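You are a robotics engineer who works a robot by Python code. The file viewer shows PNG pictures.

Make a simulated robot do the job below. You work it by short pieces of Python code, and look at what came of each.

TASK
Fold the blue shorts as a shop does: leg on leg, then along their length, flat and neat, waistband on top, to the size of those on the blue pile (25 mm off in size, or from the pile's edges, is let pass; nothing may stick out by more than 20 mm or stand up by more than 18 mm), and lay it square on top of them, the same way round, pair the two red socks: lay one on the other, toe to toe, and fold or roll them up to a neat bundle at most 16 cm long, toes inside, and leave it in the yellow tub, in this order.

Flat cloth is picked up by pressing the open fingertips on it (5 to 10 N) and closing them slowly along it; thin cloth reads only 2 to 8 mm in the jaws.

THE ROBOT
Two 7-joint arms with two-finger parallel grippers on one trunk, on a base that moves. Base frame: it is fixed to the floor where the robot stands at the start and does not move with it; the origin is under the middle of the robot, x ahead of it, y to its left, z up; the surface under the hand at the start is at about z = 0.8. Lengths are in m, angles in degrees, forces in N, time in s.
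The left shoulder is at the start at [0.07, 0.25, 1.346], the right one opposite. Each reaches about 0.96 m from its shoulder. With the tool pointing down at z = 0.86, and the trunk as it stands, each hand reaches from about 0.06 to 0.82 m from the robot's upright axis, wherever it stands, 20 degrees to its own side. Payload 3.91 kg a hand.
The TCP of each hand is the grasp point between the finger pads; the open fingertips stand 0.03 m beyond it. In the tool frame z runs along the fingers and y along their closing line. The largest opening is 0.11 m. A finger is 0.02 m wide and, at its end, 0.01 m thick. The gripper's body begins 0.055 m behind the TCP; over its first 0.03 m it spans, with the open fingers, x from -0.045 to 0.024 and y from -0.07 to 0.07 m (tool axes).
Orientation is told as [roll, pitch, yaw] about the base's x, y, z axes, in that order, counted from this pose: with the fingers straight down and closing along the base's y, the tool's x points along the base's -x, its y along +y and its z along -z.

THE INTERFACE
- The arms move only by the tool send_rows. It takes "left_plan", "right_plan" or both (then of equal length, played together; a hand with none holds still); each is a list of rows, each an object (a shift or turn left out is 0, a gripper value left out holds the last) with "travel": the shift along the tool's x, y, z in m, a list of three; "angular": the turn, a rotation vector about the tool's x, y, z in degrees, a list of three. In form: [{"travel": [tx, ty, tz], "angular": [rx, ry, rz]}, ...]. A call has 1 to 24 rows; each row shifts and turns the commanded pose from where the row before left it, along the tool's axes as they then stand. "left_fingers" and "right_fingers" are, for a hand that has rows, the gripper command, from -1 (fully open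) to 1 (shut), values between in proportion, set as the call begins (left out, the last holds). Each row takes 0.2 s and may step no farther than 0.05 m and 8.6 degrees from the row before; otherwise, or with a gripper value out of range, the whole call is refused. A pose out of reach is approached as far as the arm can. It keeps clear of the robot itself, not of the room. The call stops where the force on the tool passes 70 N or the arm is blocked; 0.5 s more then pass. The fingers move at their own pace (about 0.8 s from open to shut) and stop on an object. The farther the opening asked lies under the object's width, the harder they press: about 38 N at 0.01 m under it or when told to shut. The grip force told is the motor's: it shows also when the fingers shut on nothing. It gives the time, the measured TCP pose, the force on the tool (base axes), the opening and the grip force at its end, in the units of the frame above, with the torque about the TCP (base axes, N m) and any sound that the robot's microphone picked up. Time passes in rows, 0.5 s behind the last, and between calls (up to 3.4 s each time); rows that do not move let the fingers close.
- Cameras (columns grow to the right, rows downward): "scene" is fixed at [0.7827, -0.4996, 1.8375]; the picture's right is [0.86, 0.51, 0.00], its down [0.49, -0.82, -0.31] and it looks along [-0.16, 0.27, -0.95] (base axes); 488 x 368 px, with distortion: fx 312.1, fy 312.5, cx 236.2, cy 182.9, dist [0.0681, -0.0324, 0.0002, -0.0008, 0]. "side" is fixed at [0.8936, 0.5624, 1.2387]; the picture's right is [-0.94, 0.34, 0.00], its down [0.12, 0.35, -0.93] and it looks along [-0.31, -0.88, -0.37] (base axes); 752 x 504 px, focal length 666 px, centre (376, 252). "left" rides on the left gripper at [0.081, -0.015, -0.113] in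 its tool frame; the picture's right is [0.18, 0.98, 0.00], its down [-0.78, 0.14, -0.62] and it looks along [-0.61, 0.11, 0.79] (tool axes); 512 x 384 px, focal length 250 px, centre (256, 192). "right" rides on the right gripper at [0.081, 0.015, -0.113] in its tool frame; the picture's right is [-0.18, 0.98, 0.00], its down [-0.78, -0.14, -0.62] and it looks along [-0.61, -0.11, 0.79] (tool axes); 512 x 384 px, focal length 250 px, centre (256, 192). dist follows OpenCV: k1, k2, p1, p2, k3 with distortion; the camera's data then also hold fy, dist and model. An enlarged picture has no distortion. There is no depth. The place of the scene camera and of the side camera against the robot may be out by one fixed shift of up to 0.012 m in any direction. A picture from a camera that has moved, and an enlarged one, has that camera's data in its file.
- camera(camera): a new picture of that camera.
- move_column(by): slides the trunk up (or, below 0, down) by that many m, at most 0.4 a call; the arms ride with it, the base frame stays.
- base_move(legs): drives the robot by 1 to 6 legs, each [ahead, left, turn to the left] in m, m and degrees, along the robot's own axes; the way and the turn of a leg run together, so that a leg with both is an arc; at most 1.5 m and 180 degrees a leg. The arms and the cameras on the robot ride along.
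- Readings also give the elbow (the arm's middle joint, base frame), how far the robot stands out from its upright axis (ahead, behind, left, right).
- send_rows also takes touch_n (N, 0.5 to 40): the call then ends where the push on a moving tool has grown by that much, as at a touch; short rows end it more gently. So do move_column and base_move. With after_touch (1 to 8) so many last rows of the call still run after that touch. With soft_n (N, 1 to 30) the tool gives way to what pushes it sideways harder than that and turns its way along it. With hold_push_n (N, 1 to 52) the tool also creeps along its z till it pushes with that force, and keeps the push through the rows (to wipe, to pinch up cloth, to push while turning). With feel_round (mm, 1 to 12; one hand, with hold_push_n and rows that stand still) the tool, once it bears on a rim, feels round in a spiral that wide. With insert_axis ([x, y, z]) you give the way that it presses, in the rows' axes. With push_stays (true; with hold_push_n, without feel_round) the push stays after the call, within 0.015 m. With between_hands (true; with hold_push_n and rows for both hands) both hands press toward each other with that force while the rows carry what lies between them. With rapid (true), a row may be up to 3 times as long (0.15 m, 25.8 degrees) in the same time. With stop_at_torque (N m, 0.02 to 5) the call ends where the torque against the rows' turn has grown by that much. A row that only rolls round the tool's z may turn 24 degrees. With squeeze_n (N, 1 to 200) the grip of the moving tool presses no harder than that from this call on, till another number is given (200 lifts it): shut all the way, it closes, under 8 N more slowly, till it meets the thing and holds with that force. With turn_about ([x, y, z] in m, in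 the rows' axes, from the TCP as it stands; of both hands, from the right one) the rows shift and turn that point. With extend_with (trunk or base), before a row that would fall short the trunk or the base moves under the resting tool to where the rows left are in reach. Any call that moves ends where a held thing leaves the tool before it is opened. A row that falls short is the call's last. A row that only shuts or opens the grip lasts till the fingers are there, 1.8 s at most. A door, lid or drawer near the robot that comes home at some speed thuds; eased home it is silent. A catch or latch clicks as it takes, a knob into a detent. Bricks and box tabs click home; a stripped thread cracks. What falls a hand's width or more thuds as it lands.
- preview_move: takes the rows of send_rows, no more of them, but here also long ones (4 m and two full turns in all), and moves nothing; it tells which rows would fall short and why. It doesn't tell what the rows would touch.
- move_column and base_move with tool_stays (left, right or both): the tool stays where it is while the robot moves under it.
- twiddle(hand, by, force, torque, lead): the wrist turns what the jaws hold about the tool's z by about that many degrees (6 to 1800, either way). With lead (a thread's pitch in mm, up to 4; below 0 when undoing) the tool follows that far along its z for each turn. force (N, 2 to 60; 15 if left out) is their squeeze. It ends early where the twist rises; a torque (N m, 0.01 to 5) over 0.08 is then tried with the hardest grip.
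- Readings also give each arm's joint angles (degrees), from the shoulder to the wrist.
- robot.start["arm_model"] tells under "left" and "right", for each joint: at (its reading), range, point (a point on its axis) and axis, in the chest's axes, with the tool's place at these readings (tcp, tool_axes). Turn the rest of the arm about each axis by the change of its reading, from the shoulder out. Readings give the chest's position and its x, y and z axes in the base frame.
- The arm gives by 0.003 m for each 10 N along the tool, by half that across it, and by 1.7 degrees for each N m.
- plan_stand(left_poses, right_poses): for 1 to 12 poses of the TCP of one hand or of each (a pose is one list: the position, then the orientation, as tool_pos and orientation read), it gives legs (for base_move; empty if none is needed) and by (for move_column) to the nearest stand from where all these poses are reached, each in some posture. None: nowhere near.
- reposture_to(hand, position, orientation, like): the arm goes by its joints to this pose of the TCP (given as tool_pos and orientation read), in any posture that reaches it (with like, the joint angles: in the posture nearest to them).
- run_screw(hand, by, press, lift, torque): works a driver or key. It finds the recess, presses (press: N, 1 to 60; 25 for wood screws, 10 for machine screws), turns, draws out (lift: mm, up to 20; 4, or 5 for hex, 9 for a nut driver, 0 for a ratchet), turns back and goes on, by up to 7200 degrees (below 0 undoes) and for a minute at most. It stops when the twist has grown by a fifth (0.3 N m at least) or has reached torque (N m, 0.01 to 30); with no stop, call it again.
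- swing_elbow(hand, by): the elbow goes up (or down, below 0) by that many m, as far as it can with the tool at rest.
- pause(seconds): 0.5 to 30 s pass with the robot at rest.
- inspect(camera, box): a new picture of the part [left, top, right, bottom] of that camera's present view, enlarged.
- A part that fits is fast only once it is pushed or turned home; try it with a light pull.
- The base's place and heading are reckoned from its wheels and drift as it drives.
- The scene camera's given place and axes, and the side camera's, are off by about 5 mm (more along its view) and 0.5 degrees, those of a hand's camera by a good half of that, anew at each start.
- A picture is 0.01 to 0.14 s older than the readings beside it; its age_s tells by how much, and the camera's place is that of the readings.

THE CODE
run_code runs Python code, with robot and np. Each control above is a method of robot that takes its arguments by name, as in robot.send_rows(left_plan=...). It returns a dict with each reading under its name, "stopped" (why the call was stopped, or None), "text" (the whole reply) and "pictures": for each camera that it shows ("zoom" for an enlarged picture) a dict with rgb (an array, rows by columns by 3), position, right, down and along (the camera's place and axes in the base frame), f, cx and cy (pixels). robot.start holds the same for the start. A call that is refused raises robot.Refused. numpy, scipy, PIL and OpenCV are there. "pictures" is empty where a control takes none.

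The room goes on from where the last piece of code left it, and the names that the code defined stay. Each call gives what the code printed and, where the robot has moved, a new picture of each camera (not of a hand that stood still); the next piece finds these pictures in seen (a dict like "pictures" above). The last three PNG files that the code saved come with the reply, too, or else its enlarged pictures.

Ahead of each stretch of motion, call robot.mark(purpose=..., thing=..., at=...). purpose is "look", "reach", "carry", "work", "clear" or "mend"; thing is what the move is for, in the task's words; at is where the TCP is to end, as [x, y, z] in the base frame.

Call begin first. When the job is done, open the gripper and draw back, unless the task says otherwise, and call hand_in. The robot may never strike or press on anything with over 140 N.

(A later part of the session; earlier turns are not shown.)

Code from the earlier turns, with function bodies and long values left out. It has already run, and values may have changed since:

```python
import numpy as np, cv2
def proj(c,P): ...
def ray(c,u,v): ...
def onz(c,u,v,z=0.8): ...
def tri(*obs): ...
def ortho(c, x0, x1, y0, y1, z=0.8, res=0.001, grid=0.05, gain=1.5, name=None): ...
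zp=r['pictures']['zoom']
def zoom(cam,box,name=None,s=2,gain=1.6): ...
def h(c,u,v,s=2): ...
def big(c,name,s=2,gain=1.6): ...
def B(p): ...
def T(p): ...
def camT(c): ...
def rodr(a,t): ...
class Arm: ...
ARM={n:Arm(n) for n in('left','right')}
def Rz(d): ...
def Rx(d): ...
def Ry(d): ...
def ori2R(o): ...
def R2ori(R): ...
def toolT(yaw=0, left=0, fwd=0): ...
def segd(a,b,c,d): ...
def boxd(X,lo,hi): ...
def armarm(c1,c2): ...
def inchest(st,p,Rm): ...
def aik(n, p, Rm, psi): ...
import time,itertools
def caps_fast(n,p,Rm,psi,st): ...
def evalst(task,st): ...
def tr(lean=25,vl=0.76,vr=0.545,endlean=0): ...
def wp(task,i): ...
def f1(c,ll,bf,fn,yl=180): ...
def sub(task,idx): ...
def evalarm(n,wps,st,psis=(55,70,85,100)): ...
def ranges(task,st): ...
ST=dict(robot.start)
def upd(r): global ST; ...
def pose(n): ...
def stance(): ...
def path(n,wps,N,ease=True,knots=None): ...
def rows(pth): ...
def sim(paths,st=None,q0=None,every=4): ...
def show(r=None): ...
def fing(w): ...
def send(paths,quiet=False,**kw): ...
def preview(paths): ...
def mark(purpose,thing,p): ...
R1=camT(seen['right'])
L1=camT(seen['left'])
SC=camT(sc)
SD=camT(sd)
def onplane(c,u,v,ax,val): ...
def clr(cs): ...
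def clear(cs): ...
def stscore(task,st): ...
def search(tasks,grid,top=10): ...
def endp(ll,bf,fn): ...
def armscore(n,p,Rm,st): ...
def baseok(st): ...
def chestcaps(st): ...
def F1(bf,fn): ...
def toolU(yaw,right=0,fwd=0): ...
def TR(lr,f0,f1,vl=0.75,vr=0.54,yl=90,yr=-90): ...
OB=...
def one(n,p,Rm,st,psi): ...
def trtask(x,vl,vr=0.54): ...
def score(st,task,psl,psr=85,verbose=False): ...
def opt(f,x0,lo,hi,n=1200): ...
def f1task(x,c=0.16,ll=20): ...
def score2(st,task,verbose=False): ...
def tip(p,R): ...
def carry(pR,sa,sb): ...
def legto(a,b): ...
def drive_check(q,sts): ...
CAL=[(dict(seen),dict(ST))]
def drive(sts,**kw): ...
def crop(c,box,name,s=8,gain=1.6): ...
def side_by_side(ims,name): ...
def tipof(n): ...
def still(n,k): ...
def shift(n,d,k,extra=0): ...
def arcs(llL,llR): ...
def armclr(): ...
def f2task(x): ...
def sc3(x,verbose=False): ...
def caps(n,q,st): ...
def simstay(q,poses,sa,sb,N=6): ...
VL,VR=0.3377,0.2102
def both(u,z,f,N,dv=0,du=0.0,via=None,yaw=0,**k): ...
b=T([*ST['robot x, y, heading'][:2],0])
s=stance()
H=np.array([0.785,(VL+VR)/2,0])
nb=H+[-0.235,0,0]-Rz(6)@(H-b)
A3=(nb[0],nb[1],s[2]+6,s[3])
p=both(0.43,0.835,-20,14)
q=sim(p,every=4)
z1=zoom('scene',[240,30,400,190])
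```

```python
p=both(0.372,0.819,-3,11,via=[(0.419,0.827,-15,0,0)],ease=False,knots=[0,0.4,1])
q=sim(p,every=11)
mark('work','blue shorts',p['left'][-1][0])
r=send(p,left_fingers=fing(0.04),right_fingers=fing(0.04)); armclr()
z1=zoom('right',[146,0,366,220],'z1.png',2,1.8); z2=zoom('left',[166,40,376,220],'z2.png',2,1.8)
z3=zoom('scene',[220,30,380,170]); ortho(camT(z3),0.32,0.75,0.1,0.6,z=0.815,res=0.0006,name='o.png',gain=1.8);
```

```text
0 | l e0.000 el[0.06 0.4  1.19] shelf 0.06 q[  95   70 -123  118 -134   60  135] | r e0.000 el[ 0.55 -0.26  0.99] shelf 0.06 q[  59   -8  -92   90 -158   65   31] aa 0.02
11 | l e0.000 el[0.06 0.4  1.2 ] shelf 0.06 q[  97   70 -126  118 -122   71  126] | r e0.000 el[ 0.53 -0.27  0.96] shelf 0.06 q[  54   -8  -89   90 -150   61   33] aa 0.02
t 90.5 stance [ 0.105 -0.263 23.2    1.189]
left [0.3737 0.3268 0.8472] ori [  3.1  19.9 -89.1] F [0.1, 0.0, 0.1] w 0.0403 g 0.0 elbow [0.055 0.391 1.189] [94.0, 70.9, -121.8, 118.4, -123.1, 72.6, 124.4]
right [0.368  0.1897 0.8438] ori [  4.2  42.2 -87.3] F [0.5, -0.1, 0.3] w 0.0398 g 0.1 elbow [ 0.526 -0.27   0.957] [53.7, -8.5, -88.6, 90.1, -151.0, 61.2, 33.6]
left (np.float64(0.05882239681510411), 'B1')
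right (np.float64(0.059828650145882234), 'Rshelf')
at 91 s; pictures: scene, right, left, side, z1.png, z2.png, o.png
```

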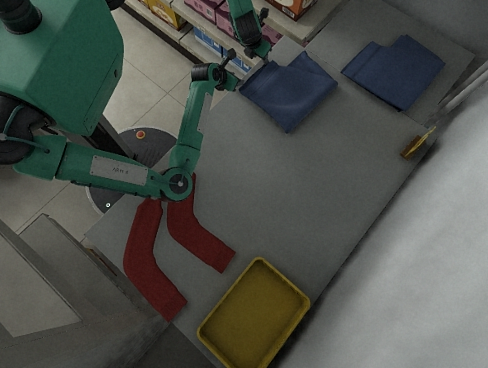

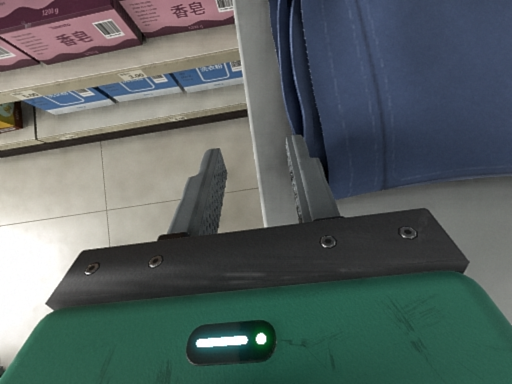

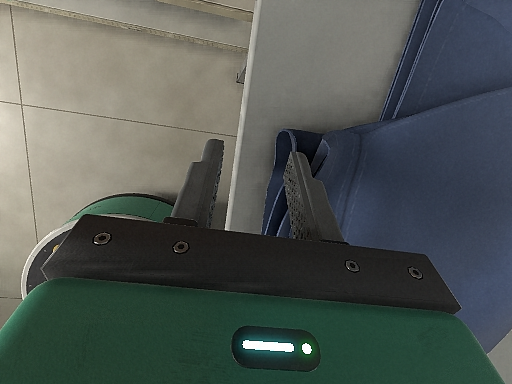

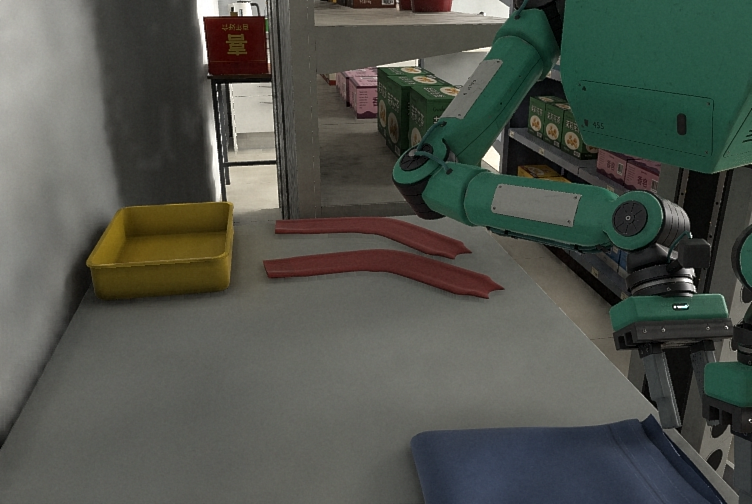

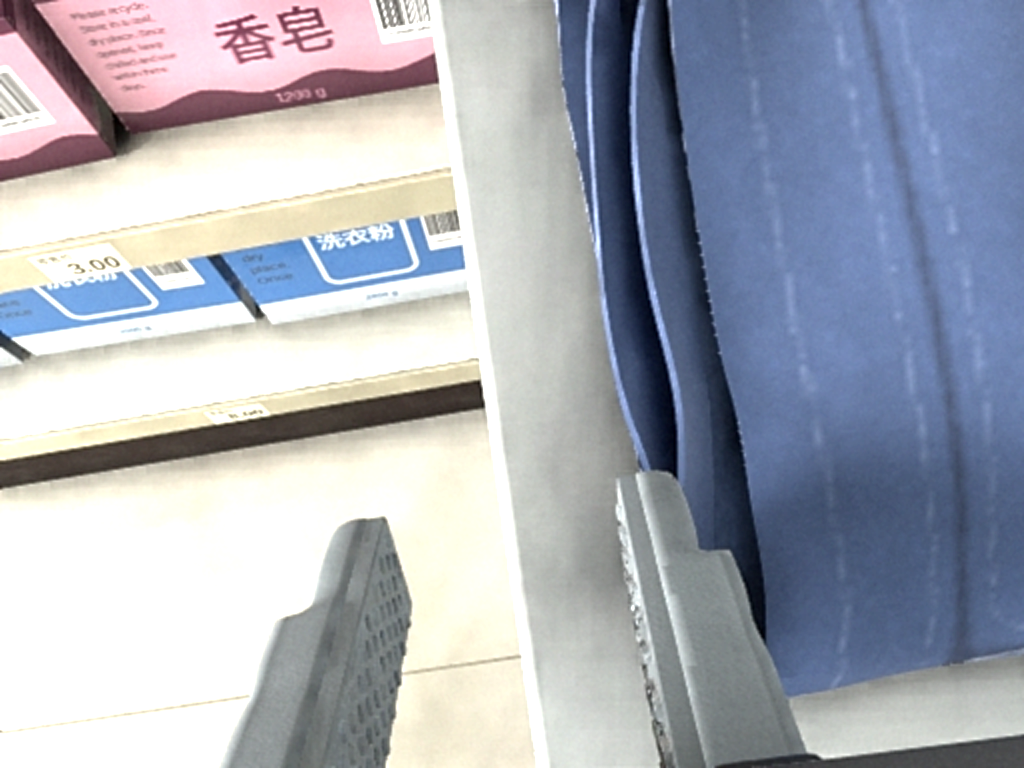

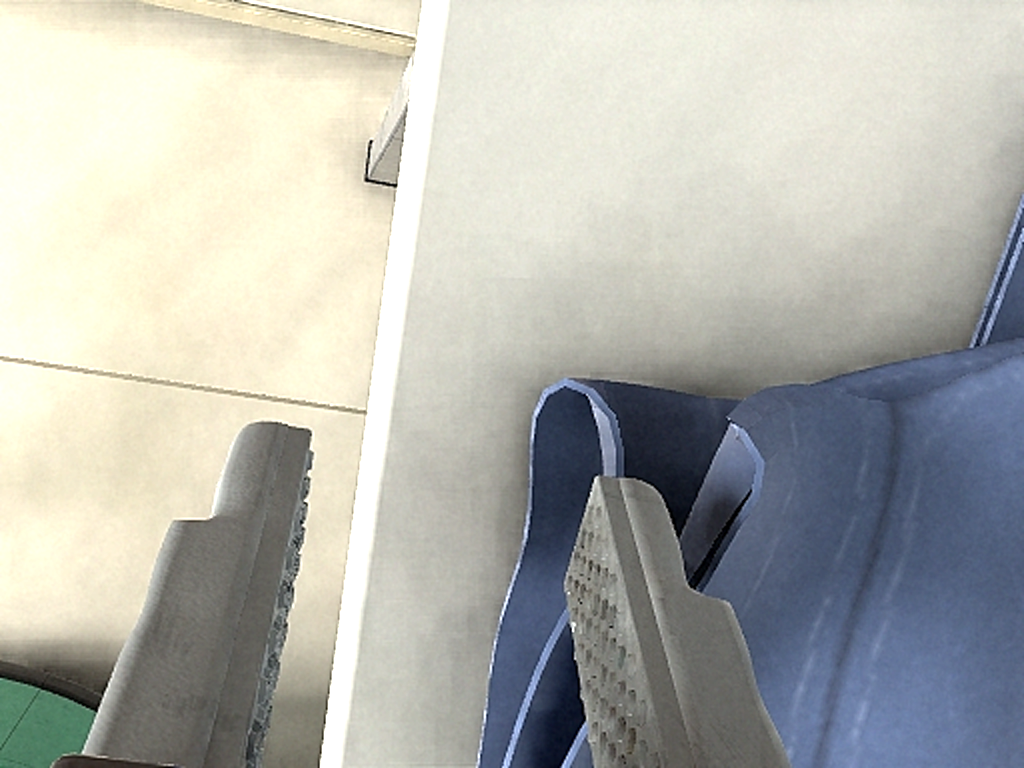

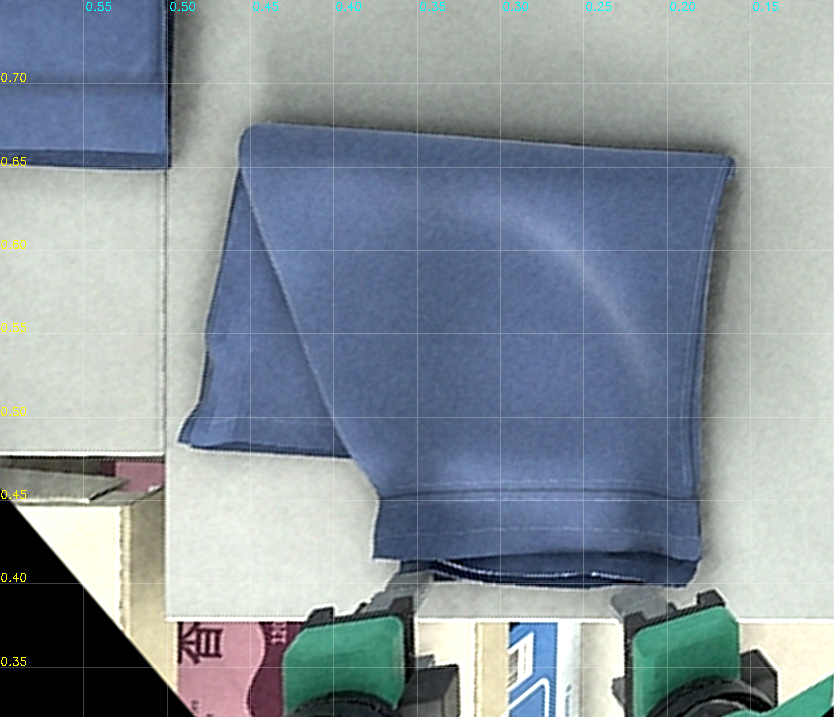

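```python
Lf,Rf=camT(seen['left']),camT(seen['right']); Z1,Z2,Z3=camT(z1),camT(z2),camT(z3)
z4=zoom('side',[590,385,752,504],'z4.png',1.4,1.8); z5=zoom('side',[380,400,540,504],'z5.png',1.4,1.8); z6=zoom('scene',[225,50,300,110],'z6.png',2,1.8)
```

```text
at 91 s; pictures: z4.png, z5.png, z6.png
```

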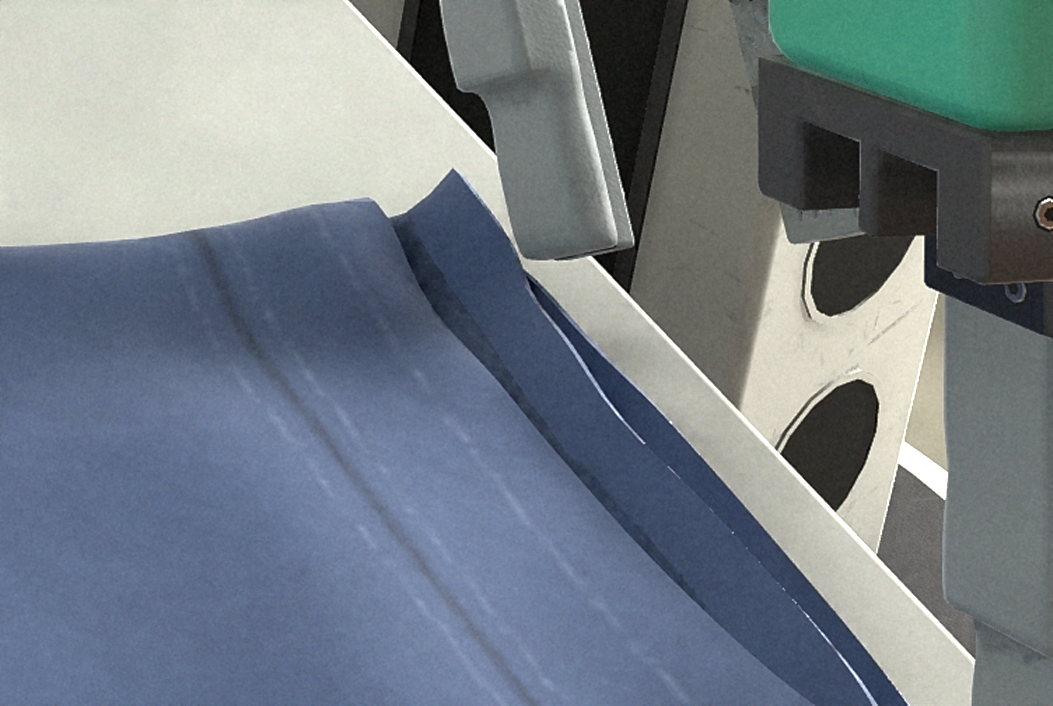

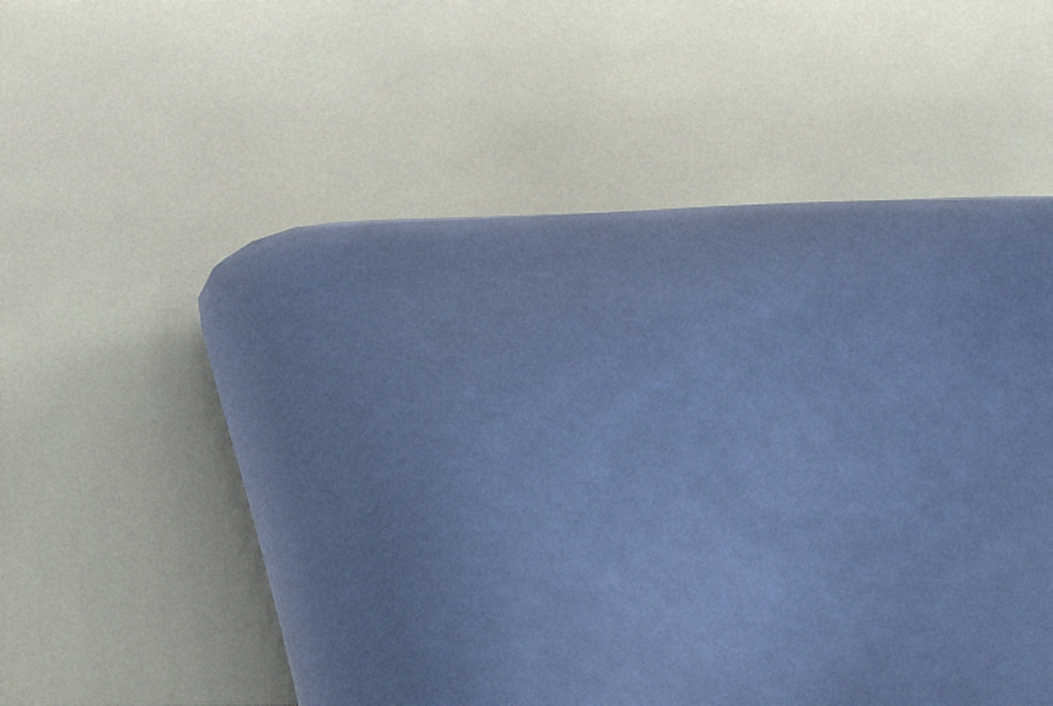

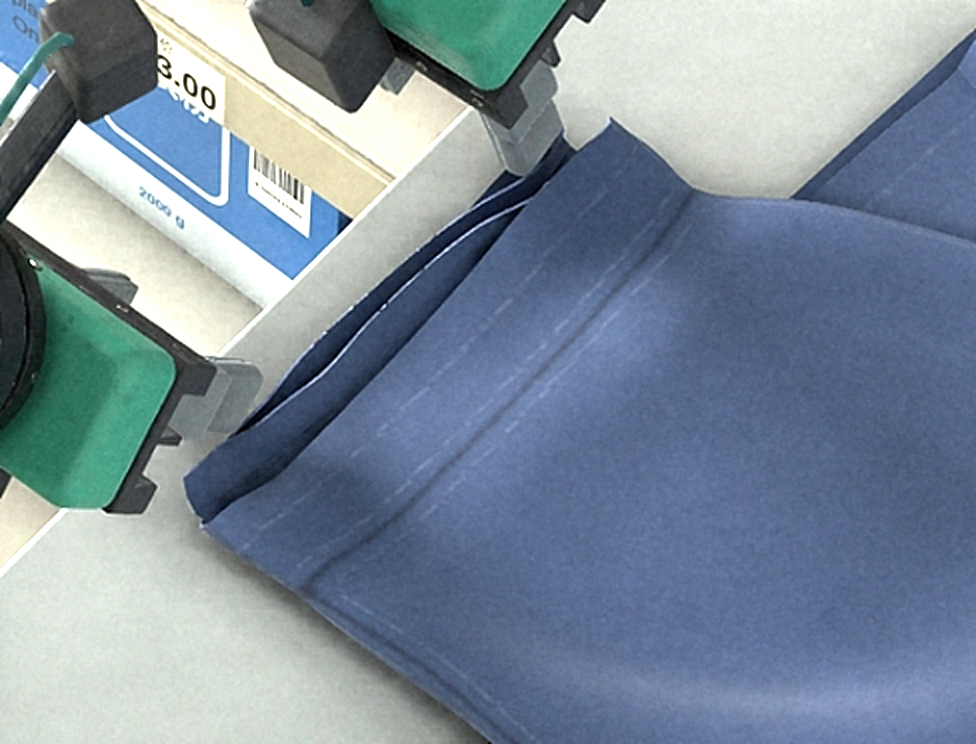

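```python
Z4,Z5,Z6=camT(z4),camT(z5),camT(z6)
print('right inner corner',tri(h(Z4,453,168,1.4),h(Z6,185,482)))
print('right top corner',tri(h(Z4,372,198,1.4),h(Z6,203,524)))
print('right seamline',tri(h(Z4,195,231,1.4),h(Z6,303,588)))
print('left top corner',tri(h(Z2,735,422),h(Z6,611,119)))
print('left seamline',tri(h(Z2,893,402),h(Z6,693,190)))
print('left low loop',tri(h(Z2,570,380),h(Z6,575,150)))
print('fold right corner',tri(h(Z5,235,252,1.4),(SC,287,133)))
print('table edge (scene, side, left, right)',onz(Z6,200,185,0.8),onz(Z4,347/1.4,0,0.8),onz(Z2,190,200,0.8),onz(Z1,240,200,0.8))
```

```text
right inner corner (array([0.4043, 0.1823, 0.8271]), [0.00020084650755299962, 0.00020084650755307194])
right top corner (array([0.4154, 0.1782, 0.8196]), [0.0005439554984887402, 0.0005439554984888024])
right seamline (array([0.4513, 0.1814, 0.819 ]), [0.0002523130150945262, 0.0002523130150947218])
left top corner (array([0.4168, 0.3602, 0.8294]), [0.006625855186049562, 0.0066258551860495975])
left seamline (array([0.4473, 0.3664, 0.8146]), [0.006150428364681002, 0.006150428364681077])
left low loop (array([0.4007, 0.3625, 0.8012]), [0.00943260549948807, 0.00943260549948815])
fold right corner (array([0.6513, 0.1621, 0.8162]), [0.0018362774597771544, 0.0018362774597770195])
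table edge (scene, side, left, right) [0.4167 0.2709 0.8   ] [0.3688 0.0921 0.8   ] [0.363  0.3481 0.8   ] [0.3659 0.2466 0.8   ]
at 91 s; pictures: none, as the robot has not moved
```

```python
VL,VR=0.345,0.195
mark('work','blue shorts',[0.405,0.335,0.84])
p=both(0.403,0.815,0,14,via=[(0.378,0.845,-2,0,0),(0.42,0.85,0,0,0),(0.432,0.832,0,0,0)],knots=[0,0.25,0.55,0.72,1])
r=send(p,left_fingers=fing(0.012),right_fingers=fing(0.012))
r=send({n:still(n,8) for n in ARM},hold_push_n=8); print(tipof('left'),tipof('right'))
p=both(0.47,0.90,0,8,via=[(0.408,0.85,0,0,0)])
r=send(p,left_fingers=fing(0.03),right_fingers=fing(0.03))
z6=zoom('scene',[225,50,300,110],'z6.png',2,1.8); z1=zoom('right',[100,0,320,220],'z1.png',2,1.8); z2=zoom('left',[100,40,320,230],'z2.png',2,1.8)
```

```text
t 93.7 stance [ 0.106 -0.263 23.2    1.188]
left [0.4059 0.3351 0.8437] ori [  0.3  19.9 -89.7] F [-0.1, 0.1, 0.3] w 0.0123 g 0.1 elbow [0.094 0.39  1.189] [93.5, 65.5, -120.5, 112.2, -118.7, 73.7, 122.3]
right [0.4002 0.1759 0.8396] ori [  0.4  42.1 -89.9] F [0.5, -0.4, 0.5] w 0.0119 g 0.1 elbow [ 0.543 -0.294  0.957] [54.2, -4.4, -86.7, 91.0, -146.3, 58.4, 30.6]
t 95.7 stance [ 0.105 -0.265 23.2    1.188]
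left [0.4064 0.3389 0.8335] ori [  0.5  19.9 -89.7] F [-0.6, -1.6, 7.2] w 0.0123 g 0.4 elbow [0.096 0.39  1.185] [92.1, 65.2, -120.5, 110.8, -119.4, 72.1, 122.1]
right [0.4    0.1845 0.8316] ori [  0.   41.8 -90.1] F [0.1, -1.7, 5.3] w 0.0119 g 0.1 elbow [ 0.538 -0.288  0.956] [53.9, -5.6, -86.9, 88.2, -145.7, 57.2, 29.7]
[0.4067 0.3491 0.8053] [0.4001 0.2045 0.8092]
t 97.8 stance [ 0.106 -0.263 23.2    1.187]
left [0.4732 0.3349 0.9252] ori [ -0.4  20.2 -90.1] F [0.1, 0.3, 0.2] w 0.0304 g 0.0 elbow [0.138 0.384 1.217] [99.8, 59.0, -115.1, 106.2, -108.5, 81.5, 116.9]
right [0.4677 0.1757 0.9235] ori [ -0.1  42.2 -89.7] F [0.5, -0.3, 0.2] w 0.0297 g 0.0 elbow [ 0.582 -0.302  1.005] [62.4, -1.2, -79.3, 92.1, -133.7, 61.6, 23.5]
at 98 s; pictures: scene, right, left, side, z6.png, z1.png, z2.png
```

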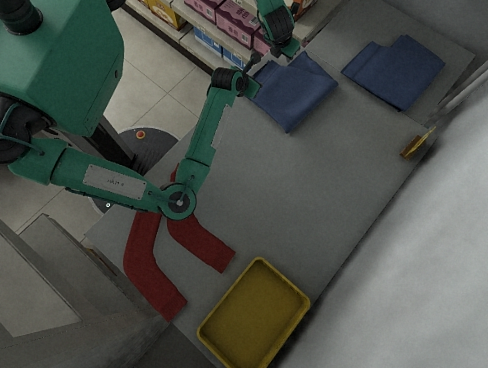

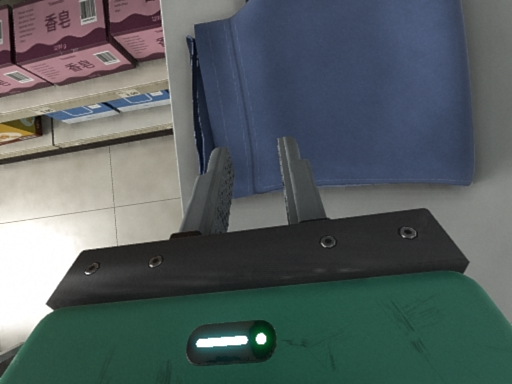

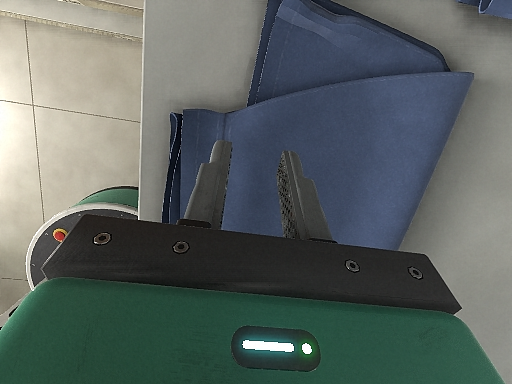

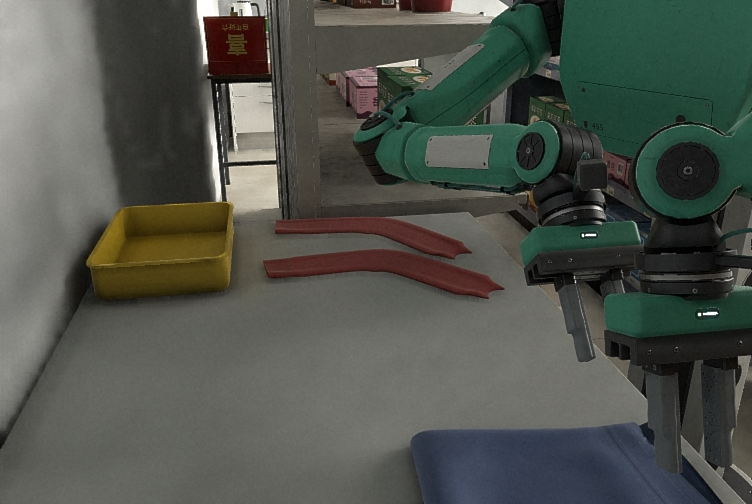

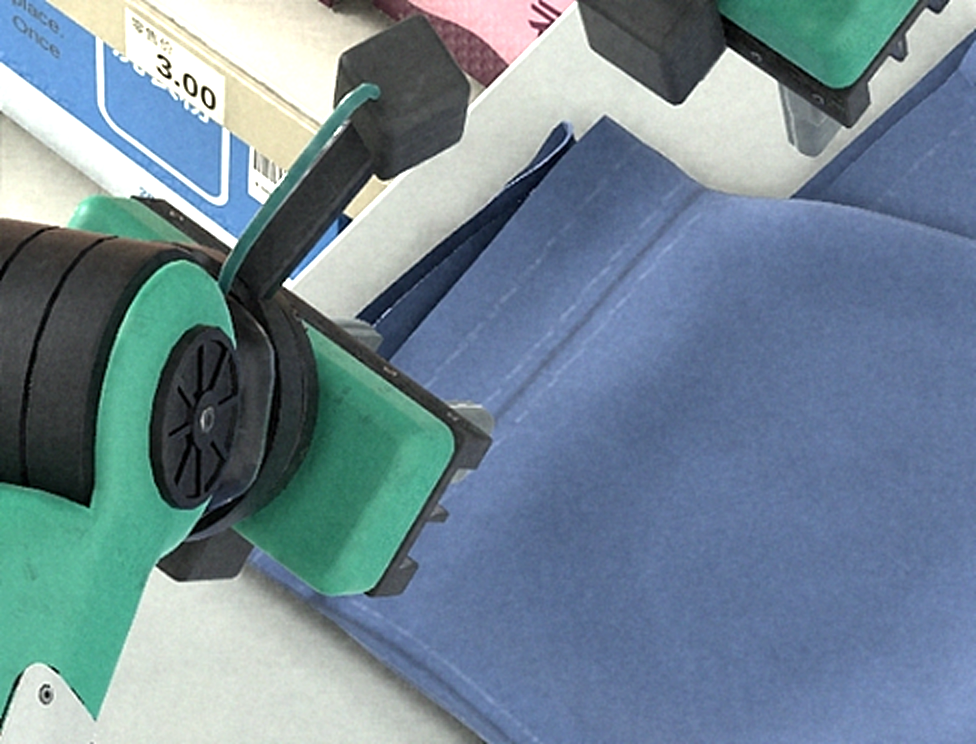

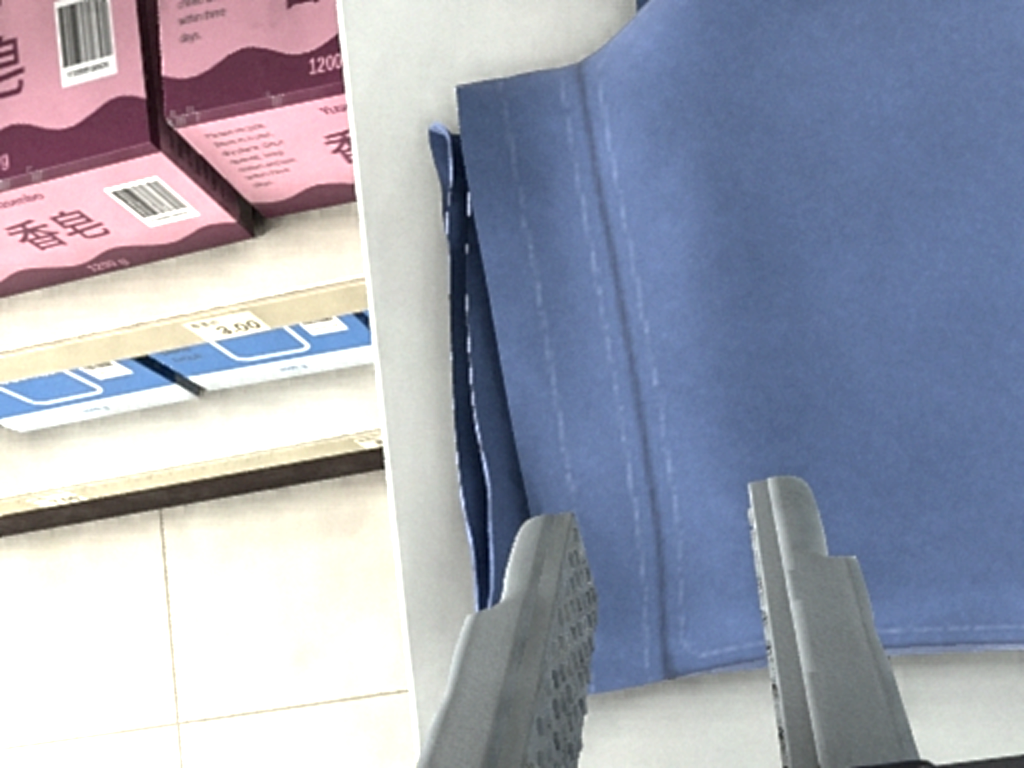

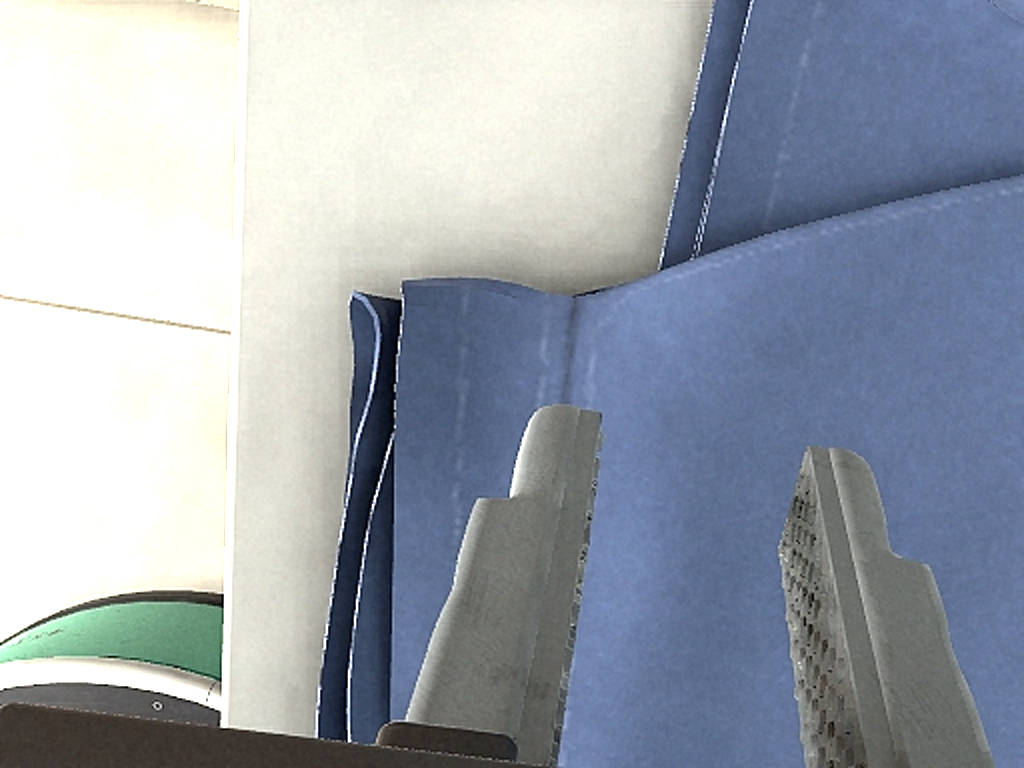

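```python
Lg,Rg=camT(seen['left']),camT(seen['right'])
for z in (0.81,0.82): print('fold right',onz(Rg,472,183,z),'fold left',onz(Lg,474,73,z),'fold mid',onz(Lg,405,245,z),onz(Rg,461,0,z))
Z1,Z2=camT(z1),camT(z2)
print('waist left top',tri(h(Z1,457,87),h(Z2,402,281)),'low',tri(h(Z1,433,127),h(Z2,353,292)))
ZP=camT(zp)
for nm,px,z in (('top waist right',(68,352),0.815),('top waist left',(305,93),0.815),('low waist right',(46,343),0.80),('far right top',(572,672),0.812),('far right low',(522,672),0.803),('far left',(896,282),0.815),('hem top',(540,47),0.81),('hem low',(580,42),0.803)):
    print(nm,onz(ZP,px[0]/2,px[1]/2,z))
def trtask(x,vl,vr=0.545):
    st=tuple(x[:4]); lrl,lrr,f0,f1=x[4:8]
    W=[(0.66,1.065,0),(0.75,0.98,.35),(0.84,0.895,.7),(0.905,0.835,1),(0.94,0.835,0.9)]
    return st,{'left':[tip([u,vl,z],toolU(-90,lrl,f0+(f1-f0)*s)) for u,z,s in W],'right':[tip([u,vr,z],toolU(-90,lrr,f0+(f1-f0)*s)) for u,z,s in W]}
OB['wall2']=([1.04,0.5,0],[2,2,2]); OB['sign']=([0.995,0.345,0.8],[1.06,0.47,0.885])
LO=np.array([v[0] for v in OB.values()]);HI=np.array([v[1] for v in OB.values()]);NM=list(OB)
t=time.time()
for vl in (0.735,0.70):
    x,b=opt(lambda x:score(*trtask(x,vl),x[8],x[9]),[0.33,0.05,25,1.25,35,42,25,-10,105,75],[0.2,-0.15,0,1.1,0,0,0,-20,70,55],[0.38,0.13,45,1.45,48,50,40,20,125,110],1300)
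    print(vl,b,np.round(x,3)); score(*trtask(x,vl),x[8],x[9],True)
print(time.time()-t)
```

```text
fold right [0.6524 0.1608 0.81  ] fold left [0.6695 0.4419 0.81  ] fold mid [0.6678 0.2565 0.81  ] [0.6744 0.336  0.81  ]
fold right [0.6456 0.1607 0.82  ] fold left [0.661  0.4391 0.82  ] fold mid [0.6594 0.2612 0.82  ] [0.6667 0.3289 0.82  ]
waist left top (array([0.4092, 0.3641, 0.8171]), [0.0031562914108544484, 0.0031562914108544263]) low (array([0.3972, 0.3596, 0.8092]), [0.0036623556213989297, 0.003662355621398835])
top waist right [0.6599 0.5012 0.815 ]
top waist left [0.6621 0.6988 0.815 ]
low waist right [0.6463 0.5112 0.8   ]
far right top [0.9269 0.5092 0.812 ]
far right low [0.9104 0.5022 0.803 ]
far left [0.9332 0.7864 0.815 ]
hem top [0.7332 0.8022 0.81  ]
hem low [0.7457 0.8255 0.803 ]
0.735 0.02167354956905046 [  0.339   0.07   21.938   1.319  27.153  31.324  36.884 -14.087 107.267
  67.072]
0 L [  97.   52. -115.   91. -104.  111.   96.] (np.float64(0.02193535395120101), 'B2') [0.43 0.71 1.34] R [ 69.  -7. -79.  74. -84.  59.  13.] (np.float64(0.18249333510448656), 'wall') aa 0.025
1 L [  88.   46. -111.   81. -110.   92.  102.] (np.float64(0.061479691400855976), 'B2') [0.48 0.69 1.31] R [ 66.  -6. -80.  66. -99.  59.   2.] (np.float64(0.18234080779760928), 'wall2') aa 0.025
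2 L [  80.   39. -109.   68. -117.   72.  109.] (np.float64(0.03828489494836479), 'B1') [0.51 0.66 1.26] R [  62.   -9.  -82.   53. -113.   52.   -8.] (np.float64(0.11298566560660692), 'sign') aa 0.025
3 L [  72.   33. -107.   57. -124.   54.  117.] (np.float64(0.022079358685866732), 'B1') [0.54 0.64 1.21] R [  59.  -13.  -84.   39. -126.   41.  -14.] (np.float64(0.050652444471952385), 'sign') aa 0.025
4 L [  72.   23. -107.   40. -115.   56.  105.] (np.float64(0.031857632680061865), 'B1') [0.58 0.59 1.2 ] R [  62.  -19.  -81.   21. -107.   40.  -34.] (np.float64(0.02167354956905046), 'sign') aa 0.025
0.7 0.021498847679636127 [  0.354   0.116  12.441   1.299  25.771  36.337  30.981 -20.    105.21
  74.895]
0 L [ 109.   67. -123.  112.  -98.  111.  113.] (np.float64(0.02182380550167791), 'B2') [0.45 0.77 1.34] R [ 74.  -9. -86.  83. -87.  52.  18.] (np.float64(0.173661940786012), 'wall') aa 0.012
1 L [  94.   63. -114.  104. -110.   93.  119.] (np.float64(0.05899532282562839), 'flat') [0.48 0.76 1.3 ] R [  70.   -9.  -89.   76. -102.   51.    8.] (np.float64(0.18008854281203762), 'wall') aa 0.012
2 L [  80.   57. -108.   94. -124.   75.  128.] (np.float64(0.04015759656463275), 'flat') [0.52 0.74 1.25] R [  65.  -10.  -92.   64. -117.   45.   -1.] (np.float64(0.11812279575250603), 'sign') aa 0.012
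3 L [  71.   52. -104.   85. -138.   60.  139.] (np.float64(0.02365540997522174), 'B1') [0.54 0.72 1.21] R [  61.  -13.  -95.   51. -133.   36.   -4.] (np.float64(0.05423939038884652), 'sign') aa 0.012
4 L [  73.   45. -105.   75. -130.   62.  131.] (np.float64(0.034060360826503946), 'B1') [0.58 0.7  1.21] R [  62.  -16.  -92.   40. -114.   35.  -21.] (np.float64(0.021498847679636127), 'sign') aa 0.012
26.845420598983765
at 98 s; pictures: none, as the robot has not moved
```

```python
def ray2(c,u,v,st):
    d=Rz(-st[2])@ray(c,u,v); o=Rz(-st[2])@(c['position']-np.array([st[0],st[1],0])); return o[:2],d[:2]
def x2(a,b):
    t=np.linalg.solve(np.stack([a[1],-b[1]],1),b[0]-a[0]); return a[0]+t[0]*a[1]
sA0=(0.283,-0.208,53.9); sA2=(0.287,-0.215,17.4); s00=(0,0,9.8)
Lc0=camT(CAL[0][0]['left'])
print('front right',x2(ray2(SD,541,280,sA0),ray2(SD,572,280,sA2)),x2(ray2(SD,541,280,sA0),ray2(Lc0,347,100,s00)))
print('front left',x2(ray2(SD,650,280,sA0),ray2(SD,641,280,sA2)),x2(ray2(SD,650,280,sA0),ray2(Lc0,297,100,s00)))
print('side cam in the look picture',proj(L1,SD['position']))
big(CAL[0][0]['left'],'a.png',2,1.6)
```

```text
front right [-0.0644 -0.0822] [-0.0003 -0.0696]
front left [-0.0266  0.0957] [-0.0763  0.0939]
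side cam in the look picture [197.2718 206.9155]
at 98 s; pictures: a.png
```

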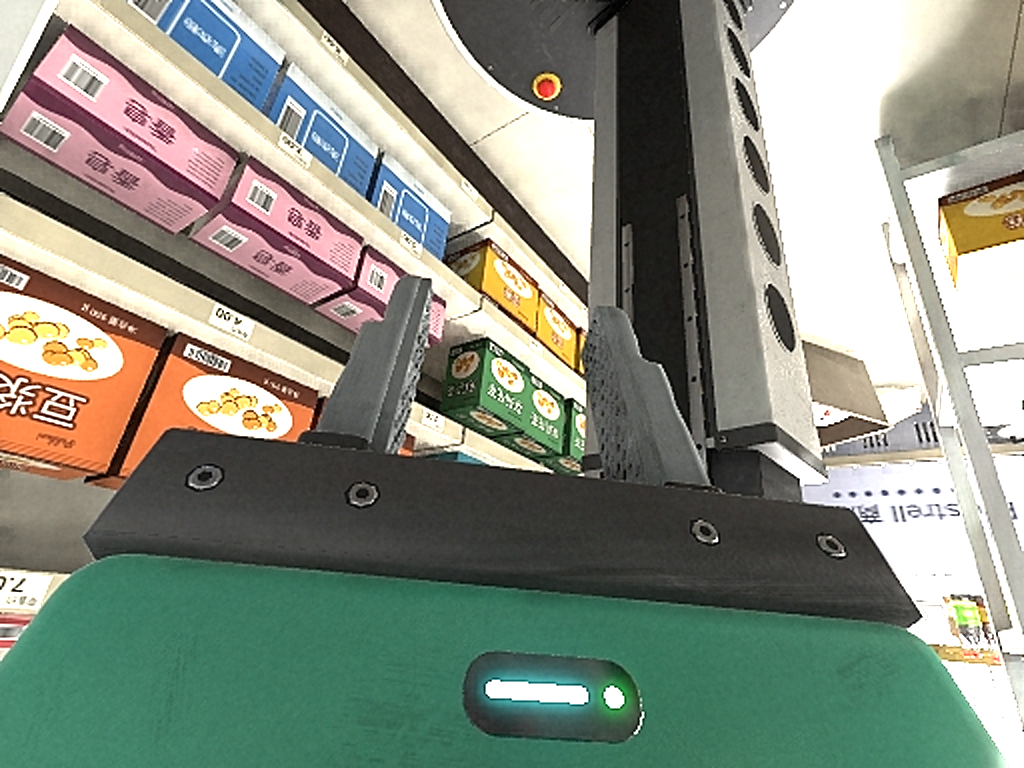

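```python
LRL,LRR=28,33; YW=-3.4
def UT(n,f,yw): return Rz(yw)@toolU(-90,LRL if n=='left' else LRR,f)
pl=path('left',[tip([0.60,0.375,0.895],UT('left',5,YW)),tip([0.648,0.375,0.855],UT('left',8,YW))],10)
pr=path('right',[tip([0.59,0.188,0.895],UT('right',5,YW)),tip([0.637,0.188,0.855],UT('right',8,YW))],10)
sim({'left':pl,'right':pr},every=5)
mark('reach','blue shorts',[0.649,0.376,0.83])
r=send({'left':pl,'right':pr},left_fingers=fing(0.052),right_fingers=fing(0.052))
a=ortho(camT(seen['left']),0.55,0.72,0.30,0.55,z=0.812,res=0.0005,grid=0.02,gain=1.7); b=ortho(camT(seen['right']),0.55,0.72,0.10,0.35,z=0.812,res=0.0005,grid=0.02,gain=1.7)
side_by_side([a,b],'a.png')
```

```text
0 | l e0.000 el[0.14 0.39 1.22] shelf 0.07 q[  99   59 -115  106 -108   81  117] | r e0.000 el[ 0.58 -0.3   1.01] shelf 0.06 q[  62   -1  -79   92 -133   61   23] aa 0.04
 5 | l e0.000 el[0.24 0.36 1.22] shelf 0.10 q[  97   44 -115   86 -108   82  109] | r e0.000 el[ 0.6  -0.31  1.03] shelf 0.06 q[  66    0  -76   79 -119   63   11] aa 0.03
10 | l e0.000 el[0.32 0.3  1.18] shelf 0.15 q[  90   29 -115   63 -106   80  101] | r e0.000 el[ 0.59 -0.3   1.03] shelf 0.06 q[  65   -1  -73   63 -109   61   -4] aa 0.02
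t 100.2 stance [ 0.107 -0.263 23.2    1.188]
left [0.6512 0.3607 0.8807] ori [ -9.   27.5 -97.5] F [-0.2, -0.1, 0.2] w 0.0524 g 0.1 elbow [0.32  0.302 1.183] [90.3, 30.2, -114.1, 64.6, -106.5, 80.5, 101.2]
right [0.639  0.1709 0.88  ] ori [ -9.4  32.6 -98.7] F [0.4, -0.3, 0.2] w 0.0517 g 0.0 elbow [ 0.593 -0.302  1.028] [65.4, -0.6, -73.0, 64.6, -110.4, 60.9, -2.5]
at 100 s; pictures: scene, right, left, side, a.png
```

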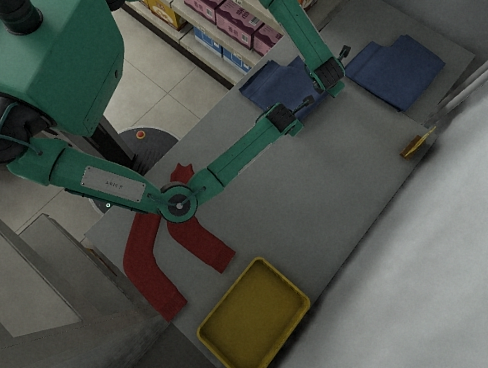

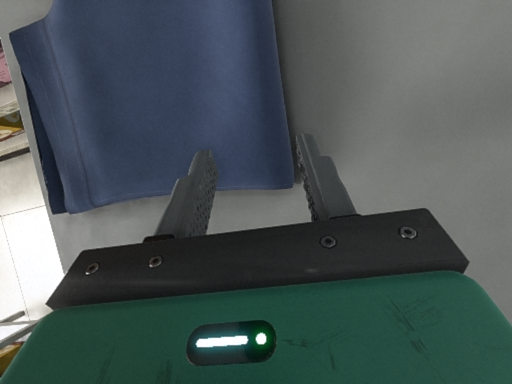

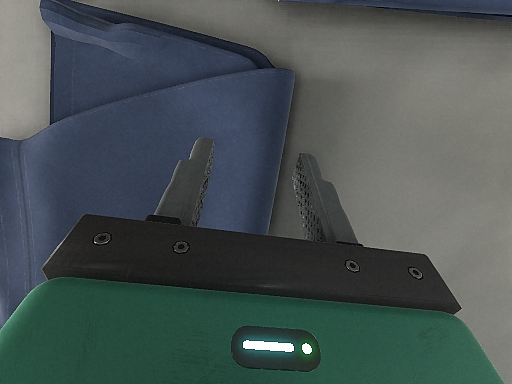

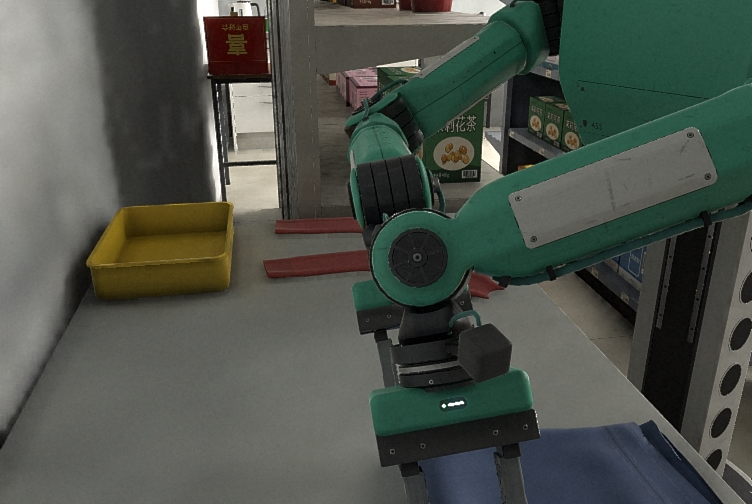

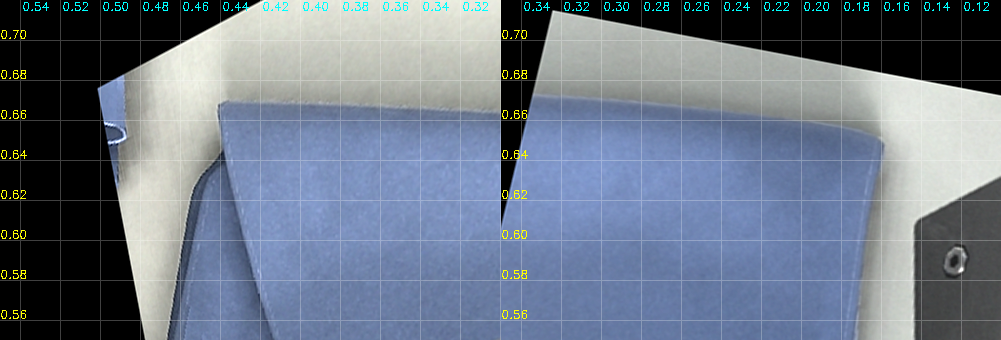

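```python
pl=path('left',[tip([0.645,0.379,0.820],UT('left',8,YW))],4); pr=path('right',[tip([0.640,0.192,0.821],UT('right',8.5,YW))],4)
r=send({'left':pl,'right':pr},left_fingers=fing(0.058),quiet=True)
r=send({n:still(n,11) for n in ARM},hold_push_n=7); print(tipof('left'),tipof('right'))
z1=zoom('right',[166,80,356,225],'z1.png',1.5,1.8); z2=zoom('left',[166,60,356,225],'z2.png',1.5,1.8)
```

```text
t 103.8 stance [ 0.107 -0.265 23.2    1.188]
left [0.6462 0.3738 0.8307] ori [ -8.9  27.4 -97.9] F [1.1, -1.5, 5.2] w 0.0585 g 0.2 elbow [0.323 0.297 1.153] [85.6, 29.5, -114.4, 60.2, -108.0, 75.7, 100.0]
right [0.6413 0.1848 0.8309] ori [ -9.8  32.7 -98.9] F [0.5, -4.4, 5.8] w 0.0517 g 0.0 elbow [ 0.573 -0.283  1.011] [62.7, -4.3, -73.9, 55.8, -110.0, 56.5, -8.0]
[0.6435 0.388  0.8044] [0.6387 0.2013 0.806 ]
at 104 s; pictures: scene, right, left, side, z1.png, z2.png
```

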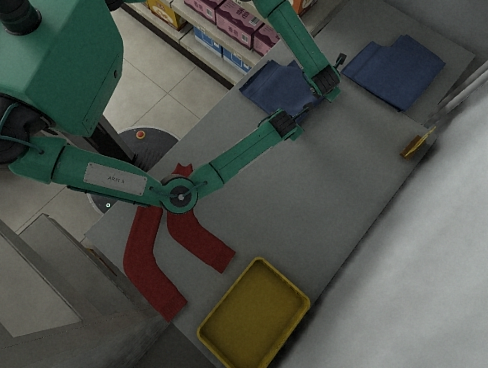

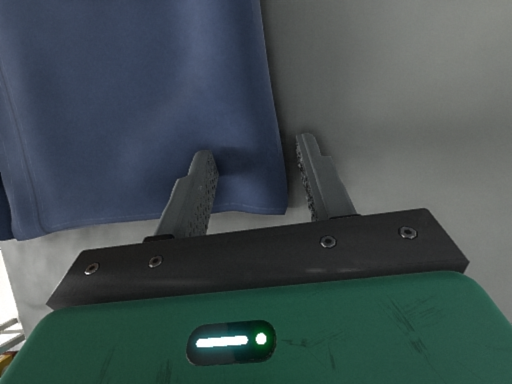

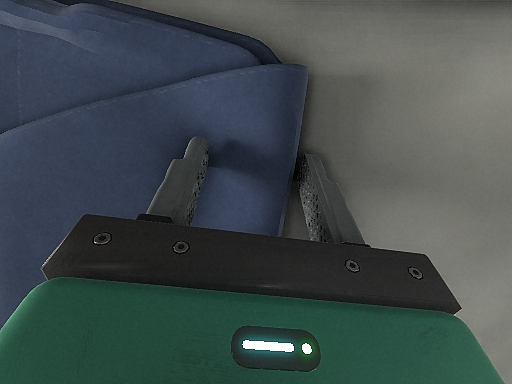

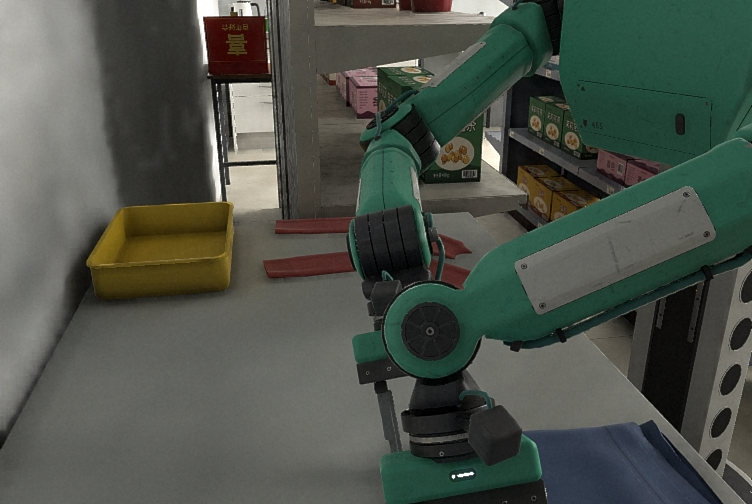

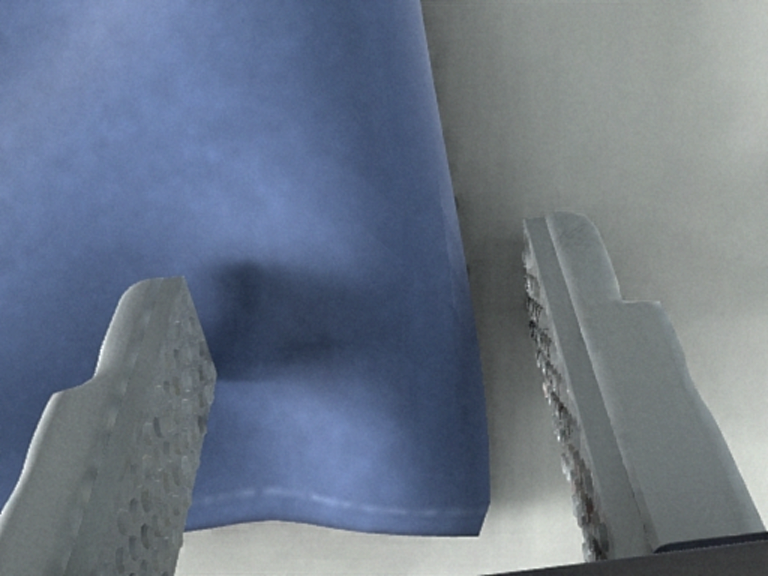

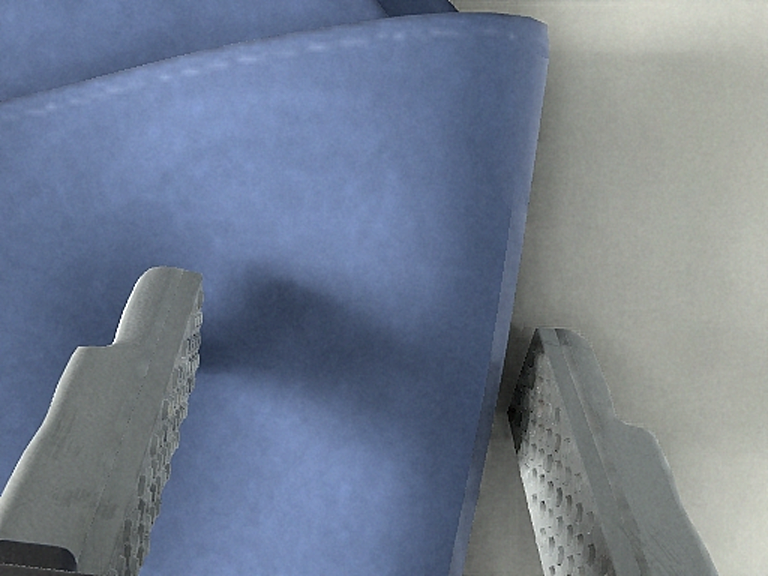

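```python
mark('work','blue shorts',[0.633,0.374,0.832])
e=Rz(YW)@np.array([-1.,0,0])
pl=path('left',[tip(tipof('left')+0.019*e+[0,0,0.0005],UT('left',16,YW))],11,ease=False)
pr=path('right',[tip(tipof('right')+0.016*e+[0,0,0.0005],UT('right',16,YW))],11,ease=False)
r=send({'left':pl,'right':pr},hold_push_n=6,squeeze_n=7.5,left_fingers=1,right_fingers=1)
r=send({n:still(n,3) for n in ARM},hold_push_n=4,squeeze_n=22,left_fingers=1,right_fingers=1)
print(tipof('left'),tipof('right'))
z1=zoom('right',[166,60,356,225],'z1.png',1.5,1.8); z2=zoom('left',[166,40,356,225],'z2.png',1.5,1.8)
```

```text
t 106.7 stance [ 0.107 -0.264 23.2    1.188]
left [0.6319 0.3745 0.8307] ori [ -17.8   27.2 -101.6] F [2.5, -0.8, 4.6] w 0.0227 g 3.9 elbow [0.333 0.289 1.151] [85.4, 27.6, -115.7, 57.7, -106.3, 82.0, 96.2]
right [0.6286 0.187  0.8307] ori [ -19.3   31.4 -103.6] F [1.9, -0.7, 4.8] w 0.022 g 5.1 elbow [ 0.567 -0.278  1.005] [61.5, -5.3, -70.8, 53.2, -103.3, 59.1, -11.1]
t 107.8 stance [ 0.107 -0.264 23.2    1.188]
left [0.6315 0.3738 0.8332] ori [ -18.3   27.6 -101.7] F [-0.3, -1.0, 6.9] w 0.0108 g 18.0 elbow [0.334 0.288 1.152] [85.5, 27.3, -115.8, 57.6, -106.3, 82.6, 96.2]
right [0.6288 0.1868 0.8325] ori [ -19.5   31.9 -103.6] F [1.5, -0.5, 6.4] w 0.0121 g 14.2 elbow [ 0.568 -0.279  1.005] [61.5, -5.2, -70.5, 53.3, -103.1, 58.8, -11.5]
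[0.6249 0.3887 0.808 ] [0.6226 0.2036 0.8085]
at 108 s; pictures: scene, right, left, side, z1.png, z2.png
```

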